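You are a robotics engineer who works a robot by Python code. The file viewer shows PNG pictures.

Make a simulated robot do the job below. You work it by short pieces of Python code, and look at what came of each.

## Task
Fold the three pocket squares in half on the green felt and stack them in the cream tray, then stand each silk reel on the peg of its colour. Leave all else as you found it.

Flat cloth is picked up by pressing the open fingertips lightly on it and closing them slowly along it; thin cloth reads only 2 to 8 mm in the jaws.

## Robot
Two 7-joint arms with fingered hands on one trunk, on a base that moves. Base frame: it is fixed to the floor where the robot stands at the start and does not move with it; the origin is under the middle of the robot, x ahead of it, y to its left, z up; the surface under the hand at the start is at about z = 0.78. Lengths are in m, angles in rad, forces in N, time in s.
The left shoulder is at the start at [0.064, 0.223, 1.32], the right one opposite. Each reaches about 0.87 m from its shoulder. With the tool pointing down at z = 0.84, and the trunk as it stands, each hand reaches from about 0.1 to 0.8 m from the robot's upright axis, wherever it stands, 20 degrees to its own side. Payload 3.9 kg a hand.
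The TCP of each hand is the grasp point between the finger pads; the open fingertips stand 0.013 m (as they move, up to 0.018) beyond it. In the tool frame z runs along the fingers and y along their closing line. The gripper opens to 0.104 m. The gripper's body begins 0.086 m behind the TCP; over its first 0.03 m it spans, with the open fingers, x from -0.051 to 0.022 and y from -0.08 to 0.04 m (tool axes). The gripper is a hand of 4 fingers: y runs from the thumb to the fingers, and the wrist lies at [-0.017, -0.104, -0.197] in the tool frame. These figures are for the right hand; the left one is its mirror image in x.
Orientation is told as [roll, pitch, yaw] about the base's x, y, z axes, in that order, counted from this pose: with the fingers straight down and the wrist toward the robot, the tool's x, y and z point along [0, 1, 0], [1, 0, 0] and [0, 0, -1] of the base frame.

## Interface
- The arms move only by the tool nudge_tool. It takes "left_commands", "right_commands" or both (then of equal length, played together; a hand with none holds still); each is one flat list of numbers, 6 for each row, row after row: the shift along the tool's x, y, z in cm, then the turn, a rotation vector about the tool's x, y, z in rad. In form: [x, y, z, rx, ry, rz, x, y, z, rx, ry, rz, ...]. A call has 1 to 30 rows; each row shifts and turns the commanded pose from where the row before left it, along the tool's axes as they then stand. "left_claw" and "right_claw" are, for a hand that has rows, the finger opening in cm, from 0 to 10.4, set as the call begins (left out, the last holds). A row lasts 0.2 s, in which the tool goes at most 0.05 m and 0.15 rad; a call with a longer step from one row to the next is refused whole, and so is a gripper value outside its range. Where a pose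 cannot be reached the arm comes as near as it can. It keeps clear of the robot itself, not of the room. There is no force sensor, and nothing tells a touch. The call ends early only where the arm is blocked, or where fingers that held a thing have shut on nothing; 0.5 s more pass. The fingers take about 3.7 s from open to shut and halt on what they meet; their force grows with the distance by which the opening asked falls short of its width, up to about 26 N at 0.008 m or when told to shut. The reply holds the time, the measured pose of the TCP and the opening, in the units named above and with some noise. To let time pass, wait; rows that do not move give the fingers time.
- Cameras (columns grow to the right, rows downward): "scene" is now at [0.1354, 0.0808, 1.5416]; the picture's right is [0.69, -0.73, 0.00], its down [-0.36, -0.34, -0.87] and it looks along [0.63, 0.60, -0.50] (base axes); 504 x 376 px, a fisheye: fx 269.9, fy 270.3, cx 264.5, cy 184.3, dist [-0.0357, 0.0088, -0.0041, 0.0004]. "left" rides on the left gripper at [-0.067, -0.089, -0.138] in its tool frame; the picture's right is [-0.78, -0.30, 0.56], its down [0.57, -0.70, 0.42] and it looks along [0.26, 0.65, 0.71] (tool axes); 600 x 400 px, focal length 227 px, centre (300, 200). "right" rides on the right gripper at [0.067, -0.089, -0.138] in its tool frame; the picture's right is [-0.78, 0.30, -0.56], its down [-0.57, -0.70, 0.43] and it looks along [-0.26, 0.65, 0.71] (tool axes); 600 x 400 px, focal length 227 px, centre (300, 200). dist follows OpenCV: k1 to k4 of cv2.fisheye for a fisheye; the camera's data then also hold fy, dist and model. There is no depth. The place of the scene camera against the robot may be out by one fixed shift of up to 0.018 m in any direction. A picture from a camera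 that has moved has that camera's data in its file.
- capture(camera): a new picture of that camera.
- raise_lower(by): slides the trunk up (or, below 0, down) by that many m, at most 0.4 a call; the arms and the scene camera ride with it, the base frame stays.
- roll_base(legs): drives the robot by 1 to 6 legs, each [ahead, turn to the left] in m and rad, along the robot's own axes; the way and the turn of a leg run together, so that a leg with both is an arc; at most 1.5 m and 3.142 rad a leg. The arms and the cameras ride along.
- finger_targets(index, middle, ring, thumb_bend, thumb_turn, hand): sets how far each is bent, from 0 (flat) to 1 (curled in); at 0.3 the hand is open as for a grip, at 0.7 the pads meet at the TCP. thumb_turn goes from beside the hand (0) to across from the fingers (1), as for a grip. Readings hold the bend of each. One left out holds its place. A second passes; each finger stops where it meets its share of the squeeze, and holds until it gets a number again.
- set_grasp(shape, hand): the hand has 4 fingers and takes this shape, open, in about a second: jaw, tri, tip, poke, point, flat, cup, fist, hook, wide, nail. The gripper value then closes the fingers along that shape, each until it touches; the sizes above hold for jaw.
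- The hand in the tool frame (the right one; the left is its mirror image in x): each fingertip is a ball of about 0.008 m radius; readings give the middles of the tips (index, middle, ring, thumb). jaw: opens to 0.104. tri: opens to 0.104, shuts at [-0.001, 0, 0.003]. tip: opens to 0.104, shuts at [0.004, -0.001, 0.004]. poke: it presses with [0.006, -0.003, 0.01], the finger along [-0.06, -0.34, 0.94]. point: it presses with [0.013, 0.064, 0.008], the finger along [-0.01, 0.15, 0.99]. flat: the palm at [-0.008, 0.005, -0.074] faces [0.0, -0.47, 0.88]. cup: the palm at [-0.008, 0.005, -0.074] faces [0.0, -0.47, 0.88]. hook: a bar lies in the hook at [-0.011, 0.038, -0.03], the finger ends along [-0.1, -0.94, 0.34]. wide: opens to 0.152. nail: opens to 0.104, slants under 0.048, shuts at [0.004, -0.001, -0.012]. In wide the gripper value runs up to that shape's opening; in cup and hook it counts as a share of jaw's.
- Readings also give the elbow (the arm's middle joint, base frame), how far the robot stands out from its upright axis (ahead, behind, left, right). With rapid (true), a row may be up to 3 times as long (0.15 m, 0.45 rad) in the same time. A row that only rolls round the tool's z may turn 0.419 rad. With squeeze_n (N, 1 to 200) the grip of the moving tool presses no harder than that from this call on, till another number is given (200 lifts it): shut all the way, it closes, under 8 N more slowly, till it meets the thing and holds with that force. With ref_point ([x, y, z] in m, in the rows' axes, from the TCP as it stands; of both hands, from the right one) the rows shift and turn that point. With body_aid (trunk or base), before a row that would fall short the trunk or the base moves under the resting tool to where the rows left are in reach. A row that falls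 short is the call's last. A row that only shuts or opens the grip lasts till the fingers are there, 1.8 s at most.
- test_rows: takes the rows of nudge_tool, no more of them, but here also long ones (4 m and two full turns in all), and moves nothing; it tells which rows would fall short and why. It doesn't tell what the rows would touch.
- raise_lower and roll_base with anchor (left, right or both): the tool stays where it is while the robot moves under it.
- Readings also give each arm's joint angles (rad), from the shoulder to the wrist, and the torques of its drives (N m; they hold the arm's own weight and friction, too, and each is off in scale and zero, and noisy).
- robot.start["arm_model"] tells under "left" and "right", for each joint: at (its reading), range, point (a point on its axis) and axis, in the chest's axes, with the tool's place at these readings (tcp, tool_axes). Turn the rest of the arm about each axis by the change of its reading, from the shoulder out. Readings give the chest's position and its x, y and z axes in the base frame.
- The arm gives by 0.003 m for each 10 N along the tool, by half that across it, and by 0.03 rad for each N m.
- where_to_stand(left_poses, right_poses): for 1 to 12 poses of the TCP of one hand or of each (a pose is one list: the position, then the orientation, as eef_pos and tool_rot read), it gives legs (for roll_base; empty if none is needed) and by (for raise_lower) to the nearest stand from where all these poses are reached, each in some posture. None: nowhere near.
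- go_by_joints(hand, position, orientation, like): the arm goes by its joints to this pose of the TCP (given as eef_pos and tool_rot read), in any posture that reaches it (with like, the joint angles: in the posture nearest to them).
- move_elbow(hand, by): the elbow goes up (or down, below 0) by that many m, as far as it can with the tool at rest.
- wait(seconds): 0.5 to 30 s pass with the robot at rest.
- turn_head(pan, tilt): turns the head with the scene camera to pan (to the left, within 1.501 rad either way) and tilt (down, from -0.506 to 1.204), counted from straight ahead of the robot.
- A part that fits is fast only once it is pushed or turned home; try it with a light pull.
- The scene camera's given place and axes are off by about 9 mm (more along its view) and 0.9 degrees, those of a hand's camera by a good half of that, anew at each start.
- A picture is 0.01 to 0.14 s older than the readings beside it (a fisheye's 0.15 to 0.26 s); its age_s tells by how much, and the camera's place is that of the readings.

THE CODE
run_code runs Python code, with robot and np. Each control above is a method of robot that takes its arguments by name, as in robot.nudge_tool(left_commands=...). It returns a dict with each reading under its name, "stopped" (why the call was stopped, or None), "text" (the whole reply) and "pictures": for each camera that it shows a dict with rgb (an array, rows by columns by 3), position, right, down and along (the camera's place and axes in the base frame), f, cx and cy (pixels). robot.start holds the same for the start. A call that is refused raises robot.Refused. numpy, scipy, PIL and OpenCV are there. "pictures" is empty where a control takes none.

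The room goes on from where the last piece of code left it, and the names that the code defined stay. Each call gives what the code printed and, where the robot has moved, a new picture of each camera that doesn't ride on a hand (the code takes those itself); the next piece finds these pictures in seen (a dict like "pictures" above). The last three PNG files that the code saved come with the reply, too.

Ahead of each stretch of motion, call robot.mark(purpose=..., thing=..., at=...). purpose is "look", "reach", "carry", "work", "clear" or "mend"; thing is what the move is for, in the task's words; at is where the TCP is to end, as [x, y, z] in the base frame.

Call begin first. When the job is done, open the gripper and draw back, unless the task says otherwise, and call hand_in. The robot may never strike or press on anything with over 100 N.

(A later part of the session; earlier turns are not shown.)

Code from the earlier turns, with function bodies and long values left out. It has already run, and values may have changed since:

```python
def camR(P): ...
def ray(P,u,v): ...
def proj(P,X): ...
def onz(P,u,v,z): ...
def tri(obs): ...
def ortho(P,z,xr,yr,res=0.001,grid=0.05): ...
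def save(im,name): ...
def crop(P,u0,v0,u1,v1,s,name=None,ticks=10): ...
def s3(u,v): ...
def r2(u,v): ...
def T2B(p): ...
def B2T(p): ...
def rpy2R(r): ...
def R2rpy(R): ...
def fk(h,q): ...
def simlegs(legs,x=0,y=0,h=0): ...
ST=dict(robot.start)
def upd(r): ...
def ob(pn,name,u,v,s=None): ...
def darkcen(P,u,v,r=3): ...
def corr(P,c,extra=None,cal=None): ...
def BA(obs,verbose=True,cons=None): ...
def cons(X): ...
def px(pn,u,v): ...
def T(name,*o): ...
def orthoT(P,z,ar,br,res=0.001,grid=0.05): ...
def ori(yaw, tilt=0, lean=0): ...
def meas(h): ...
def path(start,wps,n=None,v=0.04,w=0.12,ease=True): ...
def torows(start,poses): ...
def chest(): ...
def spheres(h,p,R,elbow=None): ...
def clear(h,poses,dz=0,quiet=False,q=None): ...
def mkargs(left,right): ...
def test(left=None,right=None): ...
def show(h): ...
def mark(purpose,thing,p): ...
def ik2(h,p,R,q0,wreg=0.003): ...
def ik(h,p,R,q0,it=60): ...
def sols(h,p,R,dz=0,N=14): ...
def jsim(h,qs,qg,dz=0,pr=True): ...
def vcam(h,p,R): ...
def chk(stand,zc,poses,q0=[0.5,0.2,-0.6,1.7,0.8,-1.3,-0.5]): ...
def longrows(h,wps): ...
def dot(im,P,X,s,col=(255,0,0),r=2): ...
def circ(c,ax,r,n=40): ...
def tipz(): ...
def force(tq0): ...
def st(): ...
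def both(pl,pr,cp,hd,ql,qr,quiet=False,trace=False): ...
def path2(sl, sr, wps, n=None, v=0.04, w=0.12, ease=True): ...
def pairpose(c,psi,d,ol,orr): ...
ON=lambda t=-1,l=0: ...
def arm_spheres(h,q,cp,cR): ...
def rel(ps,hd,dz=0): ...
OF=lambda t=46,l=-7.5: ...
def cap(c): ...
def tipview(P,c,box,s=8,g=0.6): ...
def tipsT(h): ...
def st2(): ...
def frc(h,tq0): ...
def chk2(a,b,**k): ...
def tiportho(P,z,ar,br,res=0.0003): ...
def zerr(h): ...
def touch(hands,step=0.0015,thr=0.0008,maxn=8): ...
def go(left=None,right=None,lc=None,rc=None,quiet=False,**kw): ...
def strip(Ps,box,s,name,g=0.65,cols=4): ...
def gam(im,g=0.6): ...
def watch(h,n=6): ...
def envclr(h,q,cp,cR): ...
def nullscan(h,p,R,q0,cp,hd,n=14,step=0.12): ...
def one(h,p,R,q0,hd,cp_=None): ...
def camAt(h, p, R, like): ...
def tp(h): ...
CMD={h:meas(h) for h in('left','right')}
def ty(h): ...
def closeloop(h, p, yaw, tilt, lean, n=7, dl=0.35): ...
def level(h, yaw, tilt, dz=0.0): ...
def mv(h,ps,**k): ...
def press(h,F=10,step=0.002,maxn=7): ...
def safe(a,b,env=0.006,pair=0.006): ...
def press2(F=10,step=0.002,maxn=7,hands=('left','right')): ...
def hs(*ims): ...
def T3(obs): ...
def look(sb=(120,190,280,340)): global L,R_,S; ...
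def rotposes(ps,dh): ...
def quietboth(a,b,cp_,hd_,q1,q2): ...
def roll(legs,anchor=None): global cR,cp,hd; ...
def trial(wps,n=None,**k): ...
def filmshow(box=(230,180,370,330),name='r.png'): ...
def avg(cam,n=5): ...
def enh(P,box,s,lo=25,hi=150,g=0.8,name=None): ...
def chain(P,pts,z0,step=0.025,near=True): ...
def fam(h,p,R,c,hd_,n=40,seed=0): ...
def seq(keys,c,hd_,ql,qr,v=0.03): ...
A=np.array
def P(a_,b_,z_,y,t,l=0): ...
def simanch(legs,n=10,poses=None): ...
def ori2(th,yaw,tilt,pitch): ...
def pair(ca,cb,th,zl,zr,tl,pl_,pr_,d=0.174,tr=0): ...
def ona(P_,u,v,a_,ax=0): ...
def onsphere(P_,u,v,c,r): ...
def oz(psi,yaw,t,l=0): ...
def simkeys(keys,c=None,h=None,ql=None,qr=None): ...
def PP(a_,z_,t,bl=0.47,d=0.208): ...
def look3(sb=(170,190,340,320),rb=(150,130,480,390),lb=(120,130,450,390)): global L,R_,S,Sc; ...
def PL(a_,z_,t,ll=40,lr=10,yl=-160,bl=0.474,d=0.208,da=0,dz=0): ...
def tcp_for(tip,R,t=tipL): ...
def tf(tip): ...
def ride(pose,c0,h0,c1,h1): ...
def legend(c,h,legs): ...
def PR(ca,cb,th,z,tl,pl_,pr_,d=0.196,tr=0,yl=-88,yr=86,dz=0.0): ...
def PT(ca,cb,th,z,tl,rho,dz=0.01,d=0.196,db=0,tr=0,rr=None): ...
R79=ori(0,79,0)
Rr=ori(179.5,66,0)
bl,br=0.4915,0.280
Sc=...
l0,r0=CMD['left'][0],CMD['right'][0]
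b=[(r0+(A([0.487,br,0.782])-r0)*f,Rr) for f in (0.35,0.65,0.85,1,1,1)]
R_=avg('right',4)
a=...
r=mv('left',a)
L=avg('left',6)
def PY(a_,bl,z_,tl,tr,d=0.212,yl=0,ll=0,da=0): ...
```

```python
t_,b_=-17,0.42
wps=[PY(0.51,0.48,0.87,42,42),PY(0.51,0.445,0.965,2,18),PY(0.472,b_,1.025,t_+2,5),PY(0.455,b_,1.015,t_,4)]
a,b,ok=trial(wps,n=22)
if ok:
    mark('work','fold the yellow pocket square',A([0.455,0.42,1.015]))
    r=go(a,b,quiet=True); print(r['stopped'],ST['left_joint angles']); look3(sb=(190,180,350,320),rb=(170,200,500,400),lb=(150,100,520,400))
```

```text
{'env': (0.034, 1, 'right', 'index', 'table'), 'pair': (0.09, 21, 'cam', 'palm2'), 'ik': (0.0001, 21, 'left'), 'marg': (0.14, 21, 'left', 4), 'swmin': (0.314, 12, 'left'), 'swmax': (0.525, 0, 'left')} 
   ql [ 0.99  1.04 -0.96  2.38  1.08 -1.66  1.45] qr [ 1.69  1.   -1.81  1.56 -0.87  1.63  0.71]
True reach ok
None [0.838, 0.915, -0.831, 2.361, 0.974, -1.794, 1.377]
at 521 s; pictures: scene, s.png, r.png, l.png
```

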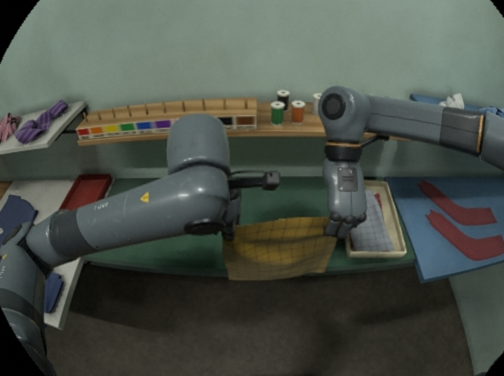

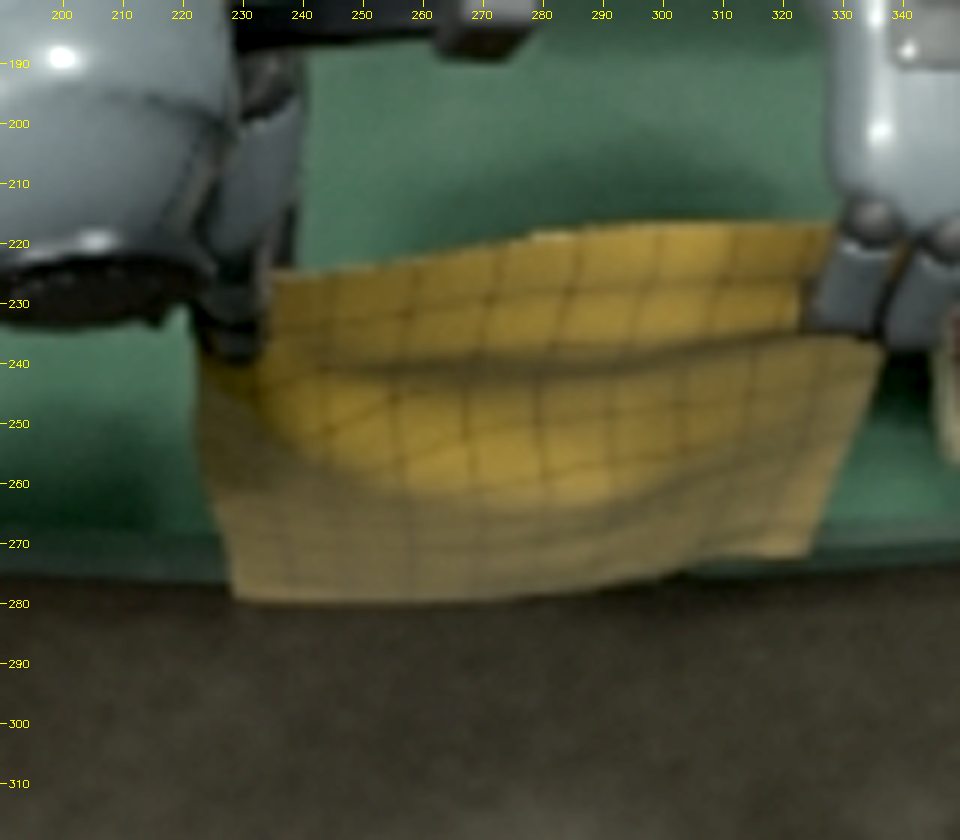

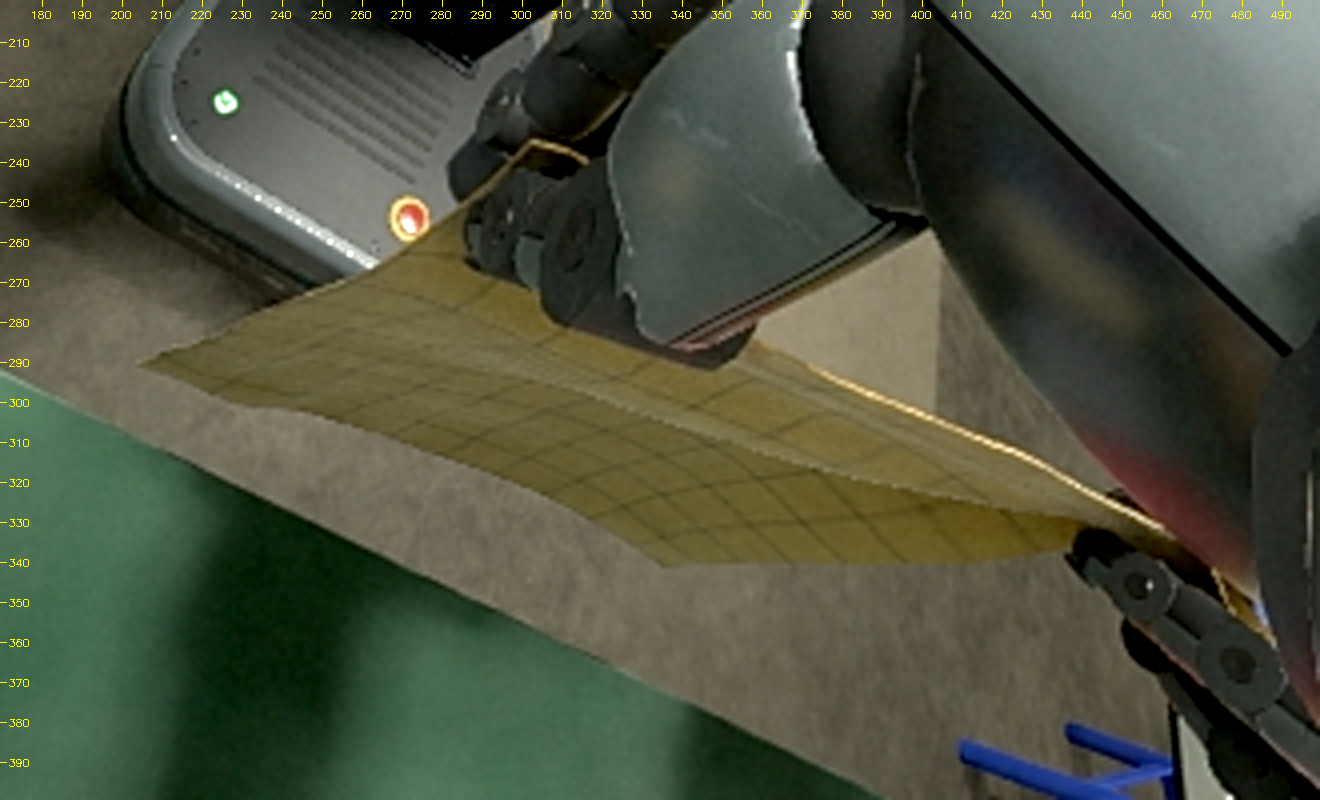

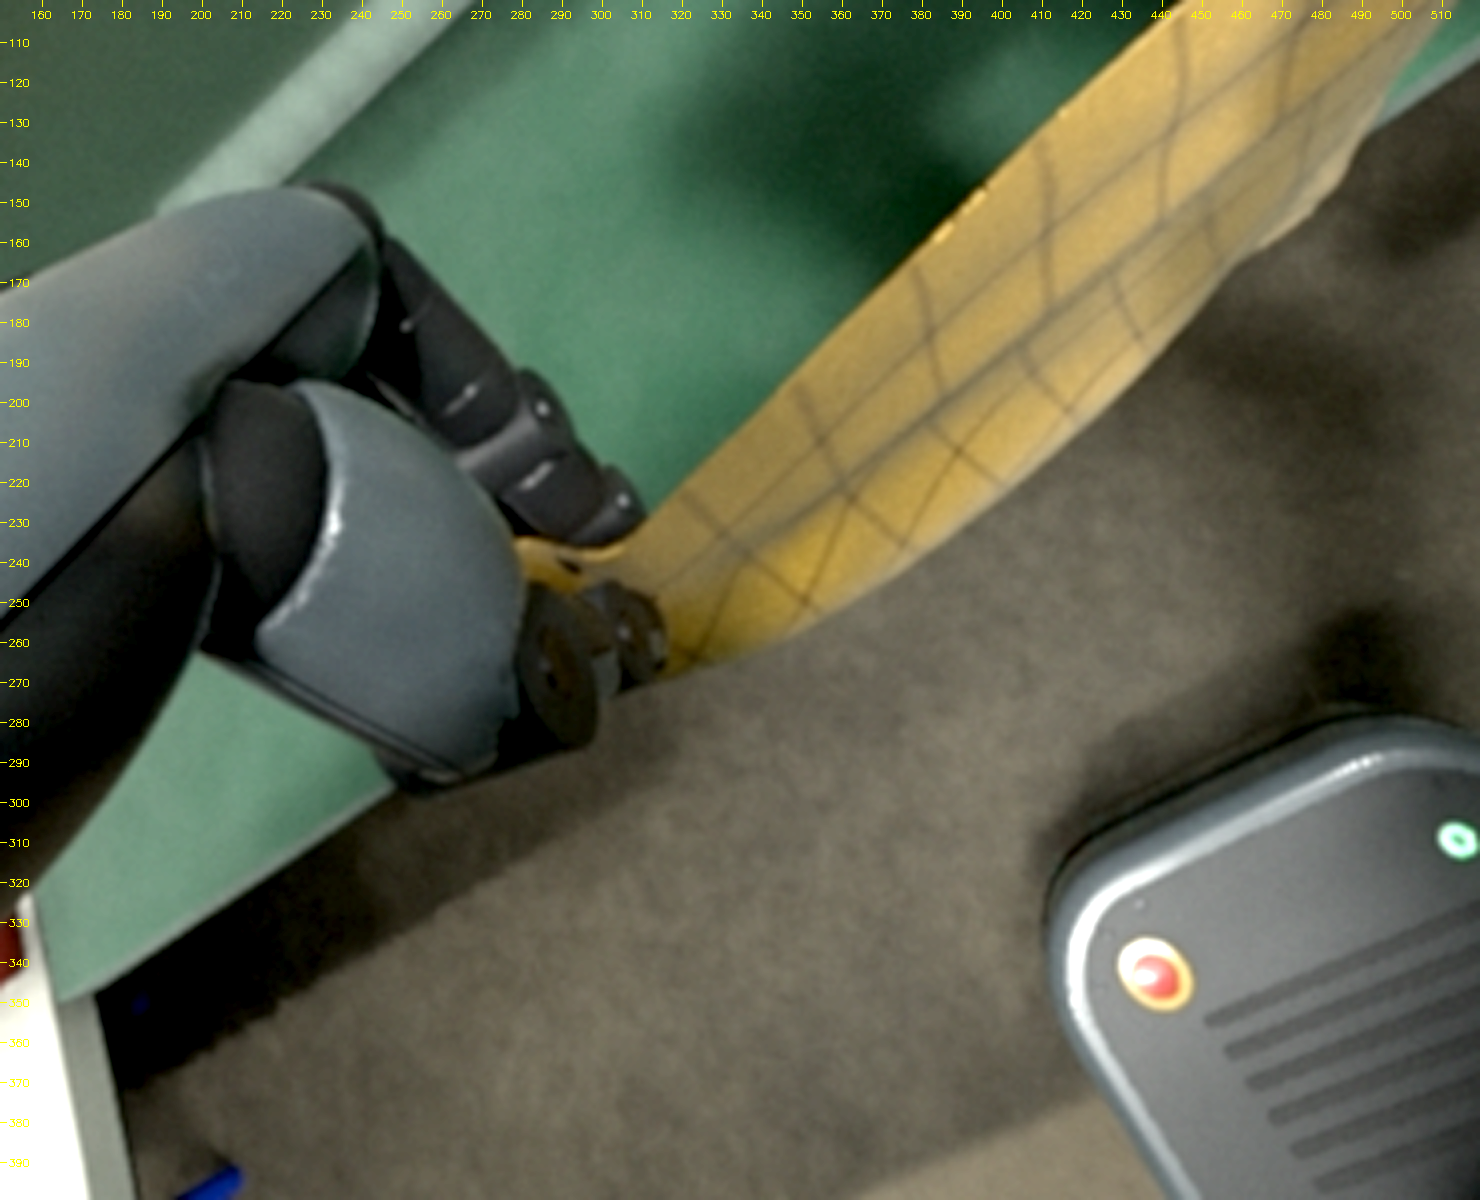

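```python
cr=T3([(Sc,324,272),(R_,204,290)]); cl=T3([(Sc,228.5,279.5),(R_,336,341)]); print(cl,cr)
wps=[PY(0.452,b_,0.975,t_,3),PY(0.458,b_+0.01,0.93,t_+3,5),PY(0.508,b_+0.025,0.90,2,12),PY(0.60,b_+0.035,0.90,22,29)]
a,b,ok=trial(wps,n=18)
if ok and cr[0]<0.497 and cl[0]<0.497:
    r=go(a,b,quiet=True); print(r['stopped']); S=avg('scene',8); Sc=corr(S,'S'); enh(S,(205,195,320,295),9,lo=30,hi=180,name='s.png')
    L=avg('left',2); R_=avg('right',2); enh(R_,(230,110,400,300),4,lo=10,hi=200,name='r.png'); enh(L,(250,150,600,400),3,lo=20,hi=200,name='l.png')
```

```text
[0.458 0.442 0.798] [0.48  0.197 0.793]
{'env': (0.054, 17, 'right', 'housing', 'shelf'), 'pair': (0.091, 2, 'cam', 'palm2'), 'ik': (0.0001, 1, 'left'), 'marg': (0.14, 0, 'left', 4), 'swmin': (0.34, 6, 'left'), 'swmax': (0.534, 17, 'right')} 
   ql [ 0.69  0.97 -1.25  1.98 -0.12 -1.11  1.62] qr [ 1.54  0.7  -1.8   1.17 -1.17  1.25  0.64]
True reach ok
None
at 526 s; pictures: scene, s.png, r.png, l.png
```

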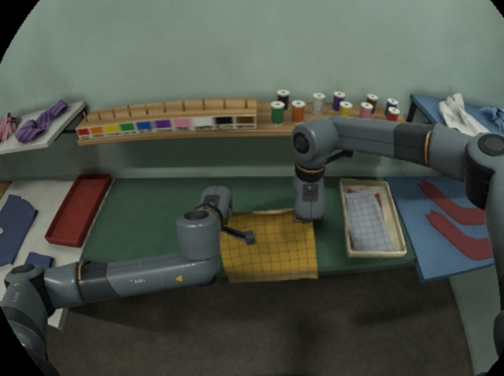

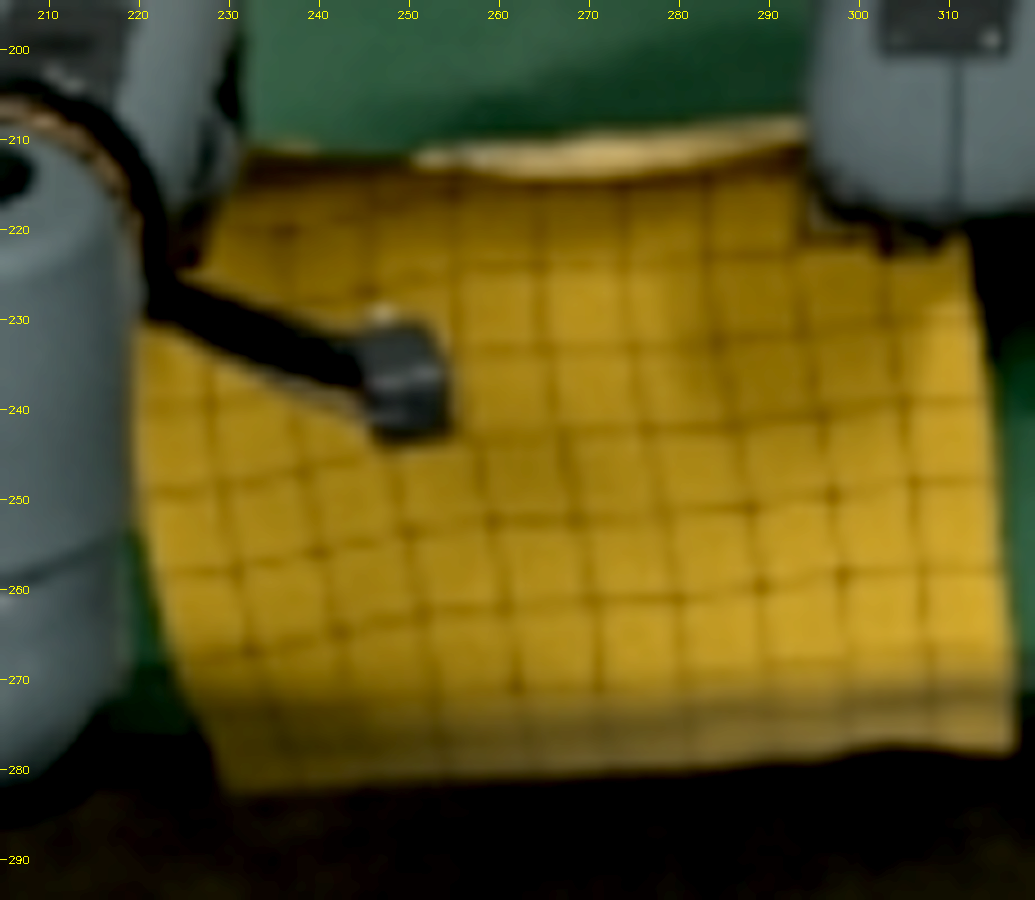

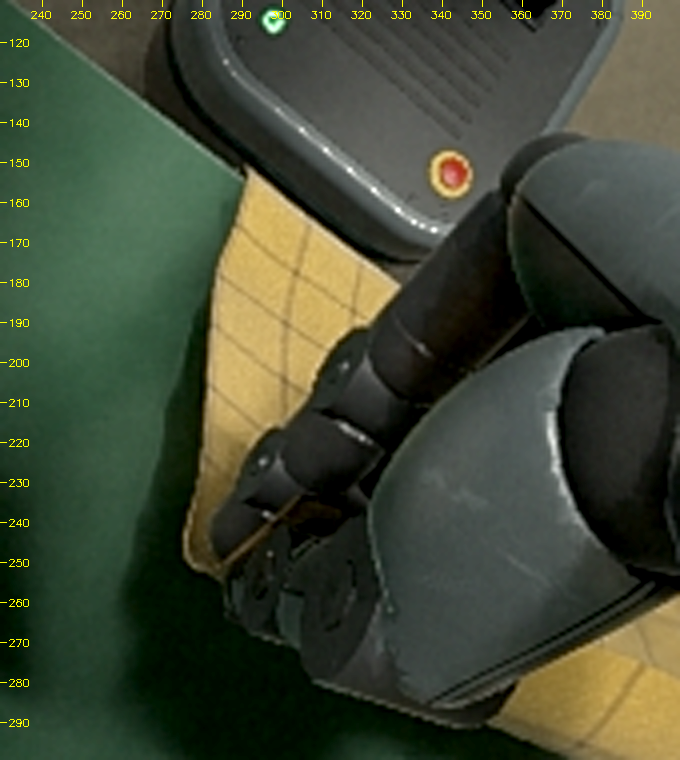

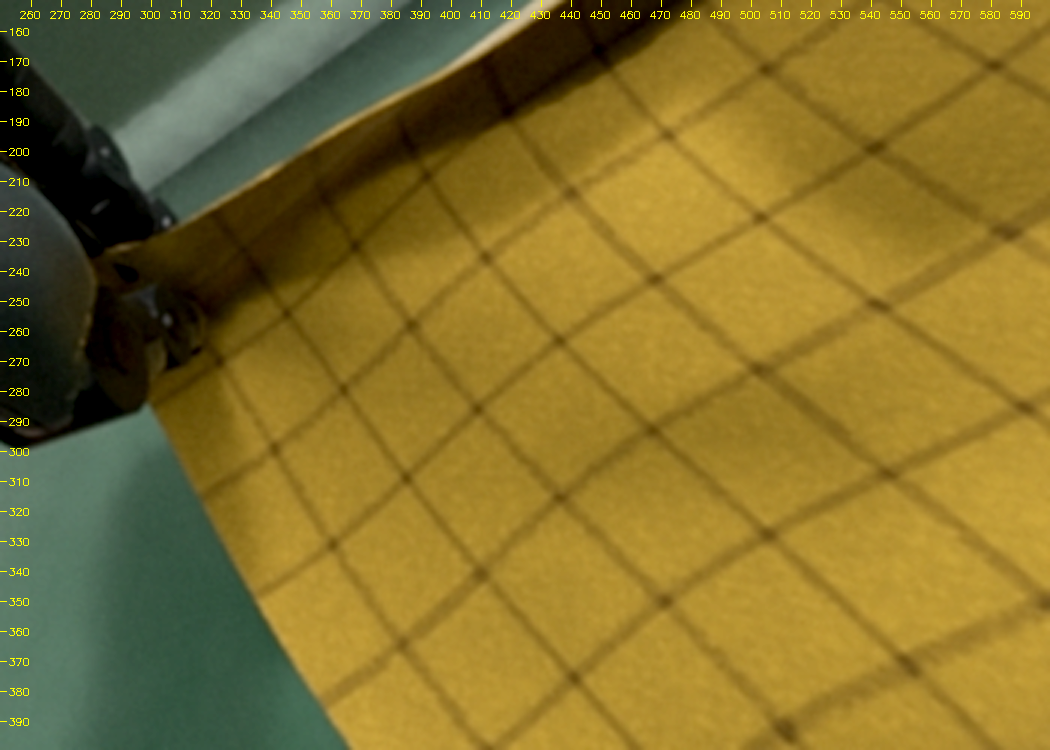

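```python
a,b,ok=trial([(P(0.628,0.447,0.902,0,24),P(0.618,0.235,0.90,179.5,32))],n=5)
if ok:
    r=go(a,b,quiet=True); print(r['stopped']); S=avg('scene',8); Sc=corr(S,'S'); enh(S,(205,195,330,295),9,lo=30,hi=180,name='s.png')
```

```text
{'env': (0.05, 4, 'right', 'housing', 'shelf'), 'pair': (0.093, 4, 'cam', 'palm2'), 'ik': (0.0, 4, 'right'), 'marg': (0.55, 0, 'left', 4), 'swmin': (0.399, 0, 'left'), 'swmax': (0.538, 4, 'right')} 
   ql [ 0.65  0.86 -1.15  1.88 -0.16 -1.08  1.54] qr [ 1.49  0.71 -1.72  1.13 -1.26  1.25  0.64]
True reach ok
None
at 528 s; pictures: scene, s.png
```

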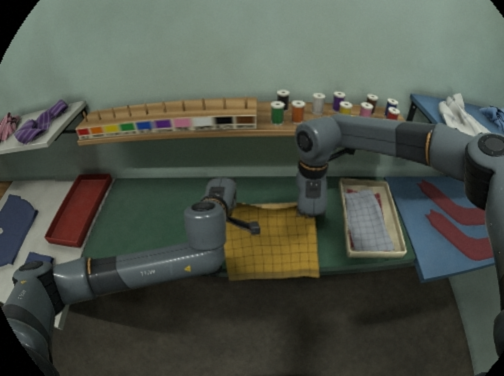

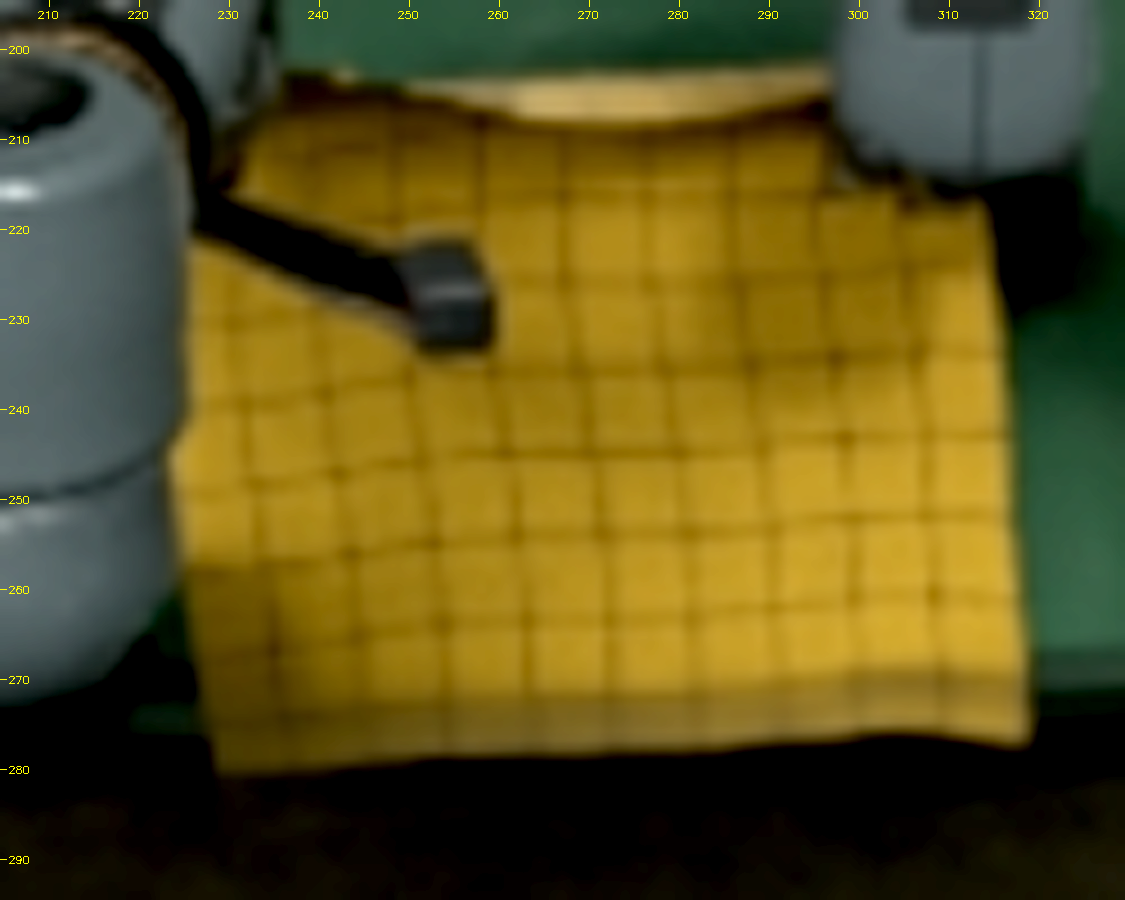

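```python
a,b,ok=trial([(P(0.644,0.444,0.902,0,25),P(0.620,0.234,0.899,179.5,33))],n=4)
if ok:
    r=go(a,b,quiet=True); print(r['stopped']); S=avg('scene',8); Sc=corr(S,'S'); enh(S,(205,195,330,295),9,lo=30,hi=180,name='s.png')
    L=avg('left',2); R_=avg('right',2); enh(R_,(230,110,400,300),4,lo=10,hi=200,name='r.png')
```

```text
{'env': (0.05, 0, 'right', 'housing', 'shelf'), 'pair': (0.084, 3, 'cam', 'palm2'), 'ik': (0.0, 3, 'right'), 'marg': (0.65, 0, 'left', 4), 'swmin': (0.423, 0, 'left'), 'swmax': (0.537, 1, 'right')} 
   ql [ 0.66  0.83 -1.15  1.81 -0.17 -1.05  1.54] qr [ 1.49  0.72 -1.72  1.15 -1.27  1.24  0.64]
True reach ok
None
at 530 s; pictures: scene, s.png, r.png
```

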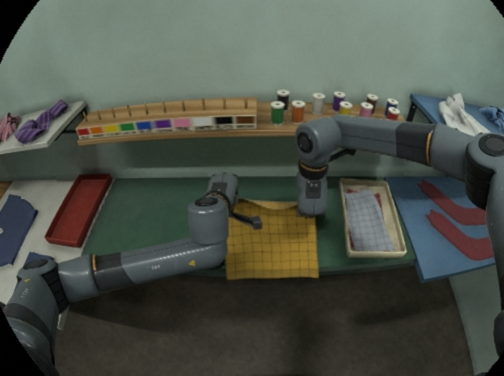

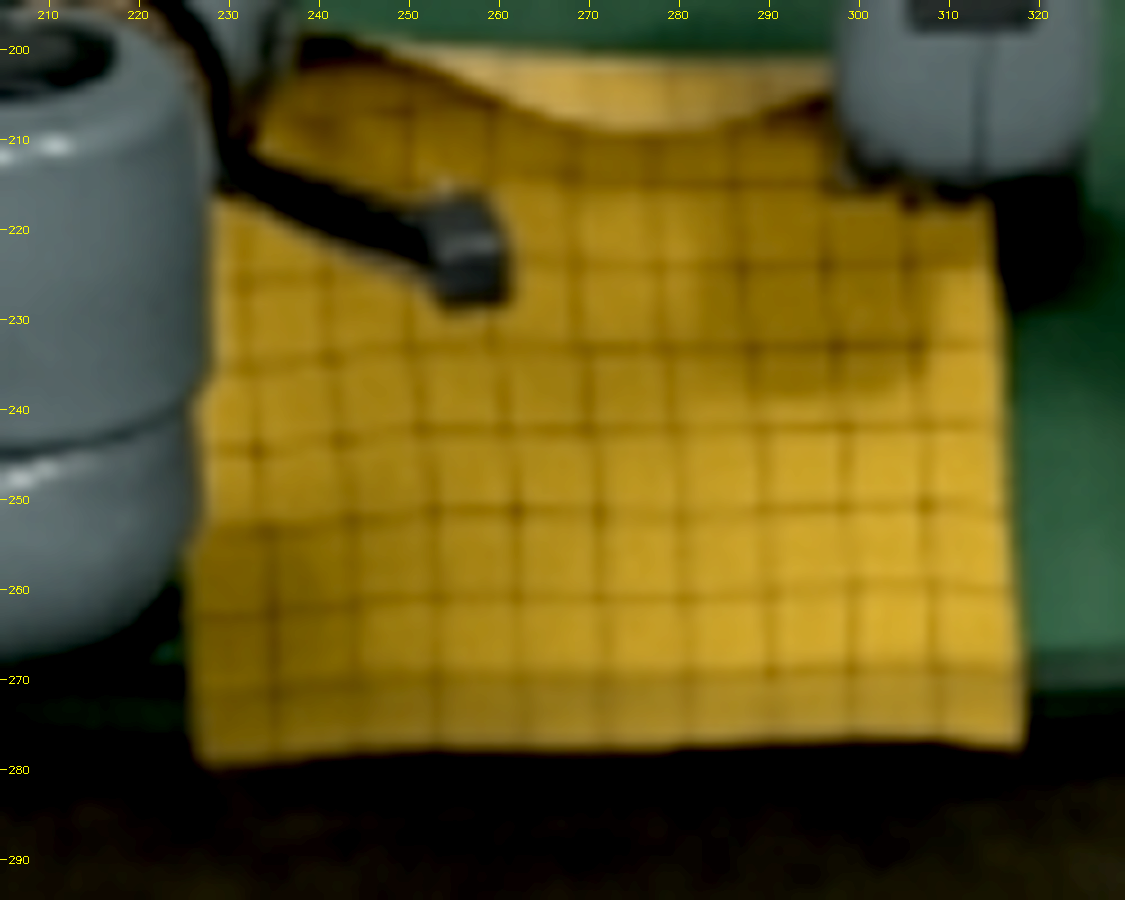

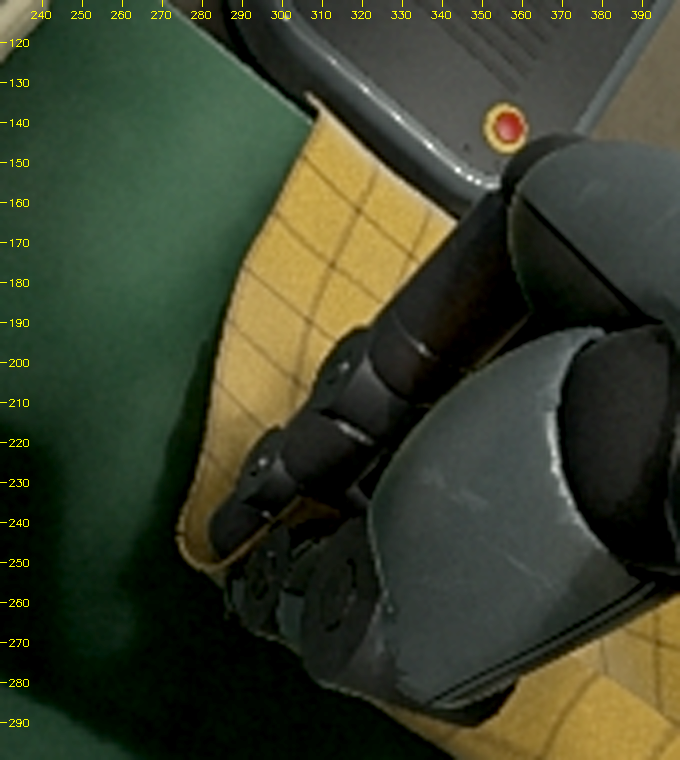

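```python
el=ona(Sc,225.5,267.5,0.78,2); er=ona(Sc,318.5,266.5,0.78,2); print(el,er,ona(R_,308,142,0.78,2))
bl=0.436; br=0.224
wps=[(P(0.612,0.440,0.872,0,34),P(0.603,0.228,0.872,179.5,39)),(P(0.558,0.437,0.85,0,49),P(0.556,0.225,0.85,179.5,47)),(P(0.518,bl,0.828,0,62),P(0.518,br,0.828,179.5,55)),(P(0.494,bl,0.805,0,72),P(0.494,br,0.805,179.5,62))]
a,b,ok=trial(wps,n=15)
if ok:
    r=go(a,b,quiet=True); print(r['stopped']); S=avg('scene',8); Sc=corr(S,'S'); enh(S,(205,215,330,300),9,lo=30,hi=180,name='s.png')
    L=avg('left',3); R_=avg('right',2); enh(R_,(200,170,500,400),4,lo=10,hi=200,name='r.png'); enh(L,(250,130,480,330),5,lo=5,hi=170,name='l.png')
```

```text
[0.5051 0.4577 0.78  ] [0.506  0.2095 0.78  ] [0.503  0.2108 0.78  ]
{'env': (0.036, 13, 'right', 'ring', 'table'), 'pair': (0.086, 0, 'cam', 'palm2'), 'ik': (0.0, 14, 'right'), 'marg': (0.51, 14, 'right', 5), 'swmin': (0.388, 14, 'right'), 'swmax': (0.532, 0, 'right')} 
   ql [ 0.29  0.6  -1.37  1.3  -1.59 -1.48  2.42] qr [ 1.39  0.85 -1.88  1.9  -2.35  0.93  1.72]
True reach ok
None
at 533 s; pictures: scene, s.png, r.png, l.png
```

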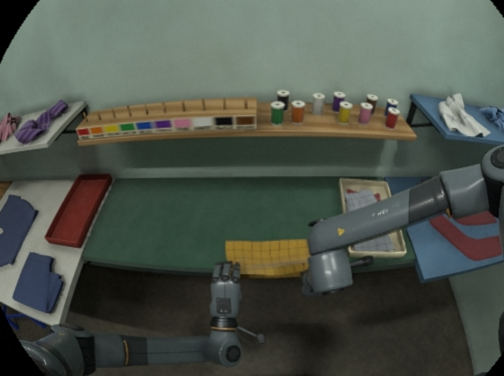

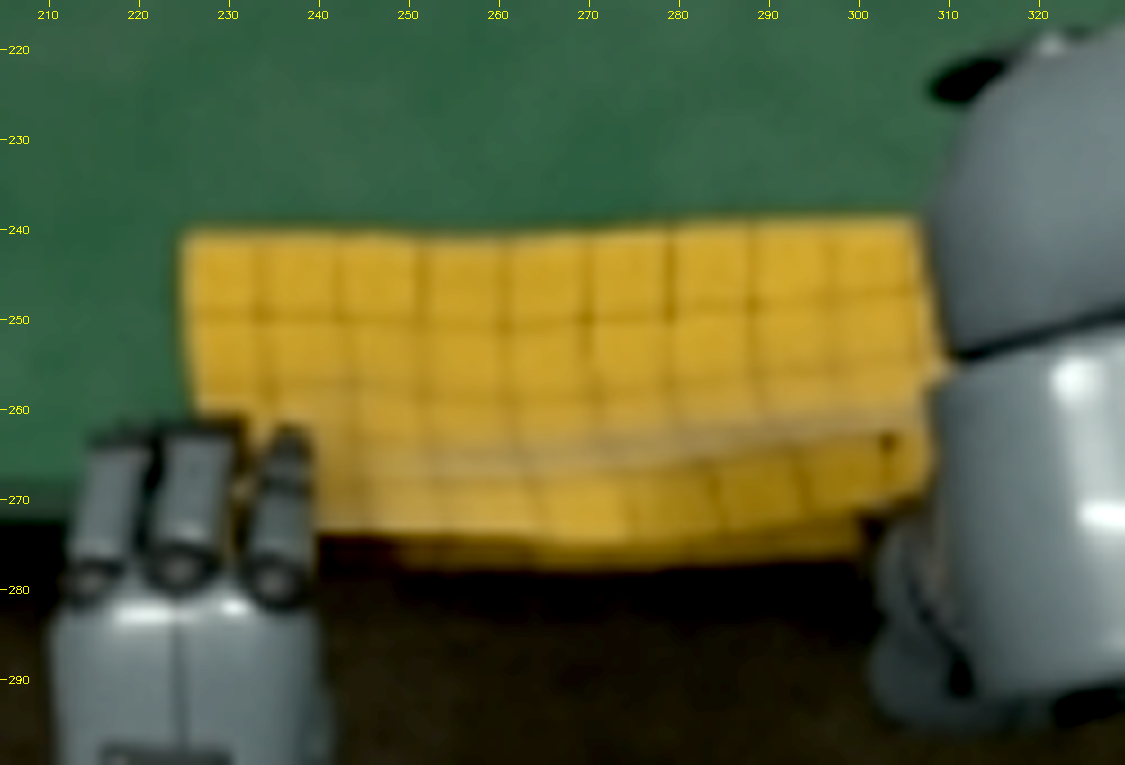

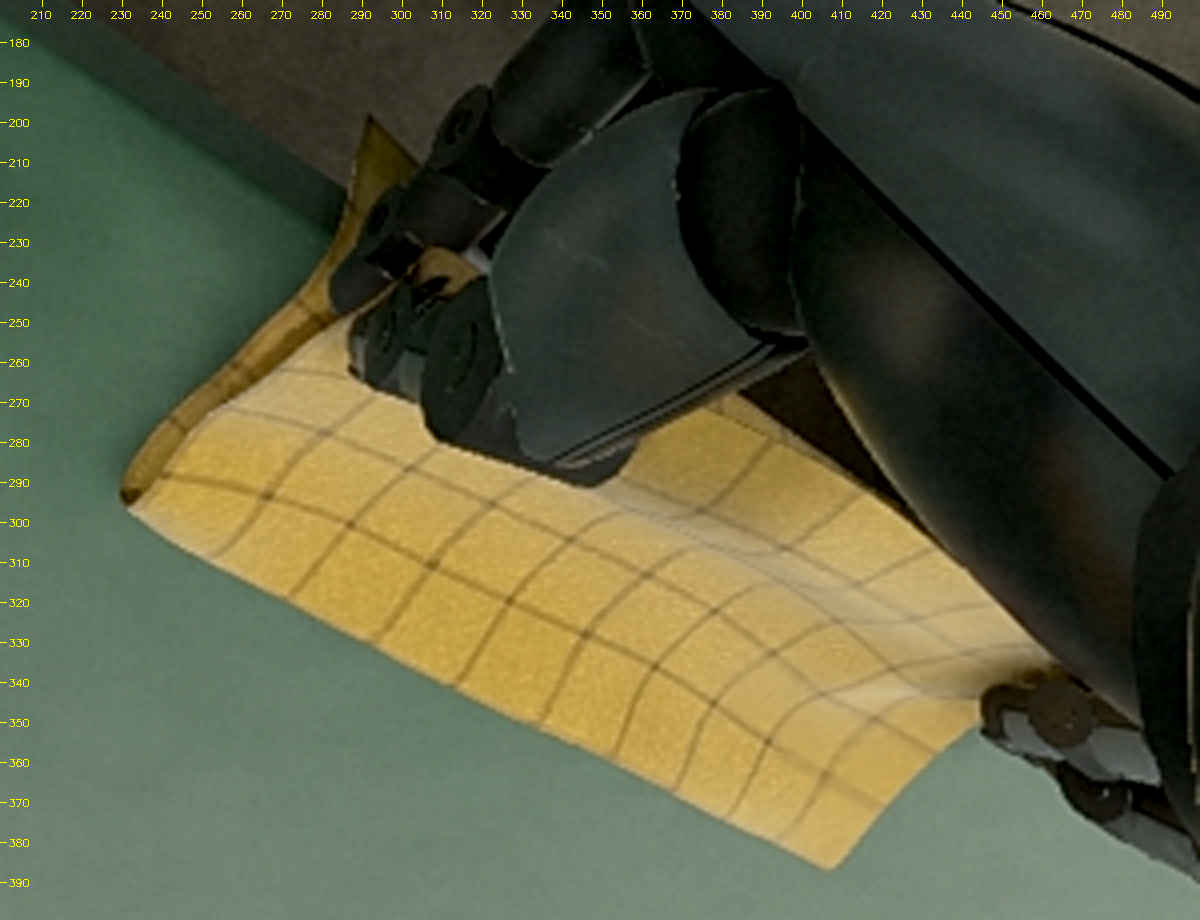

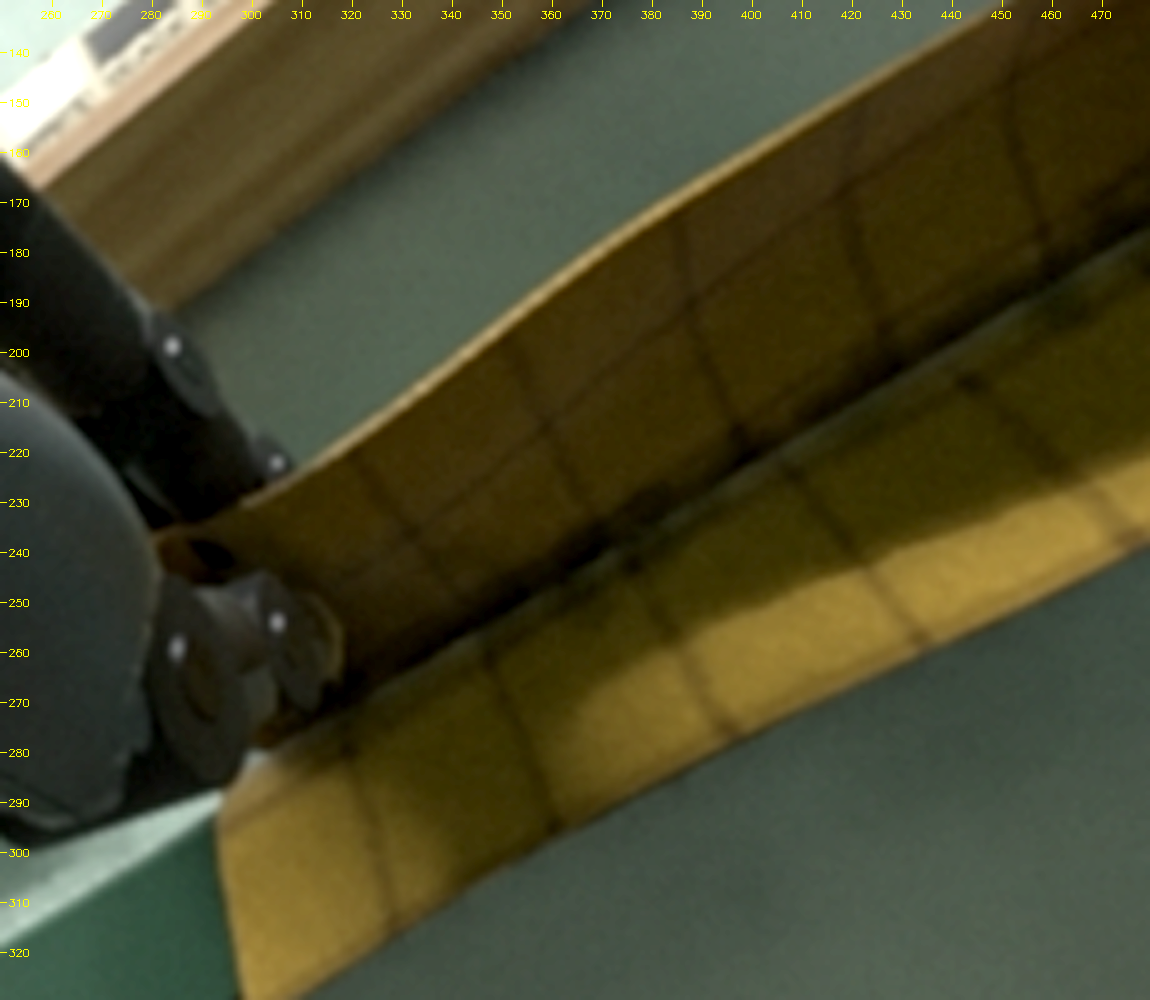

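```python
R_=avg('right',6); enh(R_,(220,190,320,305),9,lo=5,hi=200,g=0.6,name='r.png')
print('lower',[ona(R_,*uv,0.781,2).round(3) for uv in ((242,274),(255.5,260),(274,245),(286,222))])
for z in (0.788,0.794): print('upper',z,[ona(R_,*uv,z,2).round(3) for uv in ((231,296),(240,288),(255,271),(270,262))])
print('tri l4',T3([(R_,347,328),(Sc,270,250)]),T3([(R_,327,320),(Sc,279,249)]),'fold',T3([(R_,407,387),(Sc,225,240.5)]),'l4 left',T3([(R_,420,371),(Sc,225.5,249.5)]))
```

```text
lower [array([0.568, 0.211, 0.781]), array([0.546, 0.211, 0.781]), array([0.522, 0.215, 0.781]), array([0.497, 0.209, 0.781])]
upper 0.788 [array([0.591, 0.215, 0.788]), array([0.577, 0.216, 0.788]), array([0.551, 0.216, 0.788]), array([0.535, 0.22 , 0.788])]
upper 0.794 [array([0.584, 0.213, 0.794]), array([0.571, 0.214, 0.794]), array([0.546, 0.213, 0.794]), array([0.53 , 0.218, 0.794])]
tri l4 [0.56  0.339 0.784] [0.564 0.314 0.784] fold [0.586 0.465 0.791] l4 left [0.56  0.461 0.786]
at 533 s; pictures: r.png
```

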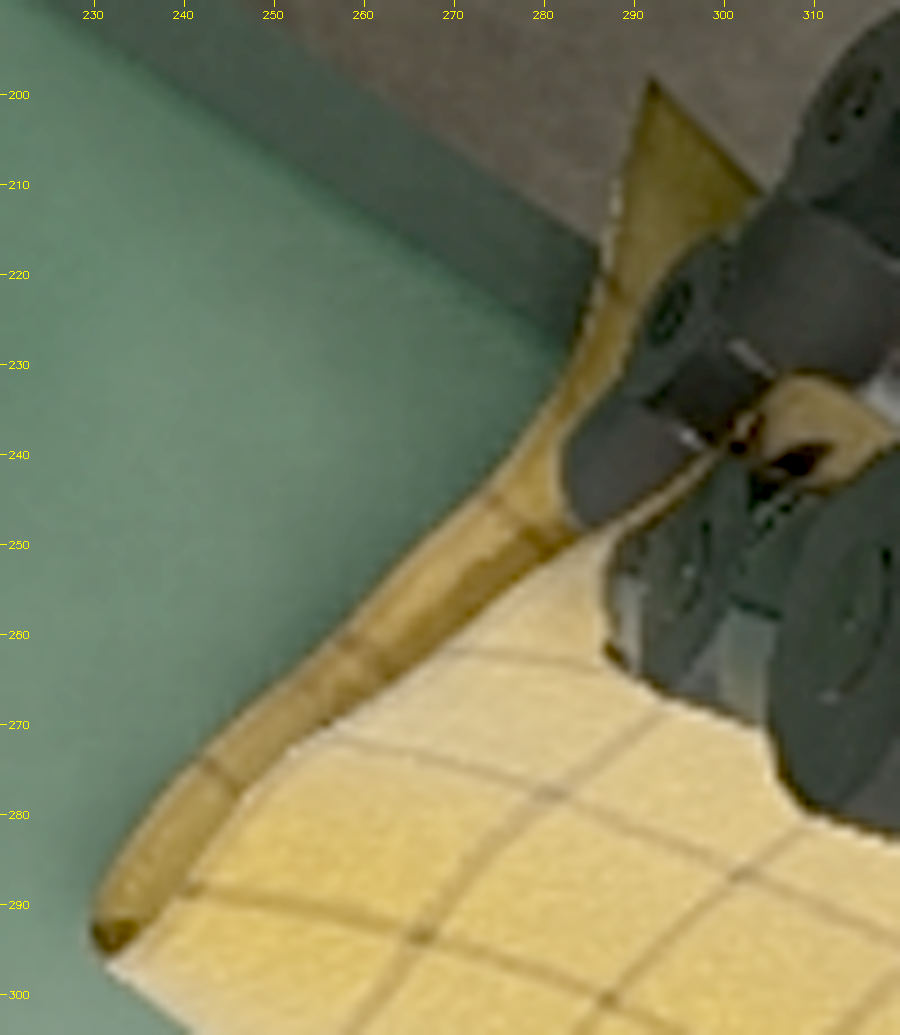

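```python
mark('clear','yellow pocket square',A([0.445,0.436,0.785]))
pl_=P(0.492,bl,0.804,0,73); pr_=P(0.489,br,0.803,179.5,63)
r=go([pl_]*4,[pr_]*4,lc=2.4,rc=2.4,quiet=True); print(r['stopped'],ST['left_grip_width'],ST['right_grip_width'])
a,b,ok=trial([(P(0.465,bl,0.799,0,75),P(0.465,br,0.798,179.5,64)),(P(0.442,bl,0.79,0,77),P(0.445,br,0.788,179.5,65))],n=5)
if ok:
    r=go(a,b,quiet=True); print(r['stopped']); S=avg('scene',8); Sc=corr(S,'S'); enh(S,(205,215,330,300),9,lo=30,hi=180,name='s.png')
    L=avg('left',3); R_=avg('right',2); enh(R_,(200,190,480,400),4,lo=10,hi=200,name='r.png'); enh(L,(270,190,450,340),6,lo=5,hi=170,name='l.png')
```

```text
None 0.0246 0.0246
{'env': (0.044, 0, 'right', 'index', 'table'), 'pair': (0.106, 0, 'cam', 'kn'), 'ik': (0.0, 4, 'right'), 'marg': (0.3, 4, 'right', 5), 'swmin': (0.366, 3, 'right'), 'swmax': (0.522, 4, 'left')} 
   ql [ 0.17  0.54 -1.33  1.22 -1.77 -1.59  2.47] qr [ 1.38  0.79 -1.97  2.02 -2.56  1.03  1.97]
True reach ok
None
at 536 s; pictures: scene, s.png, r.png, l.png
```

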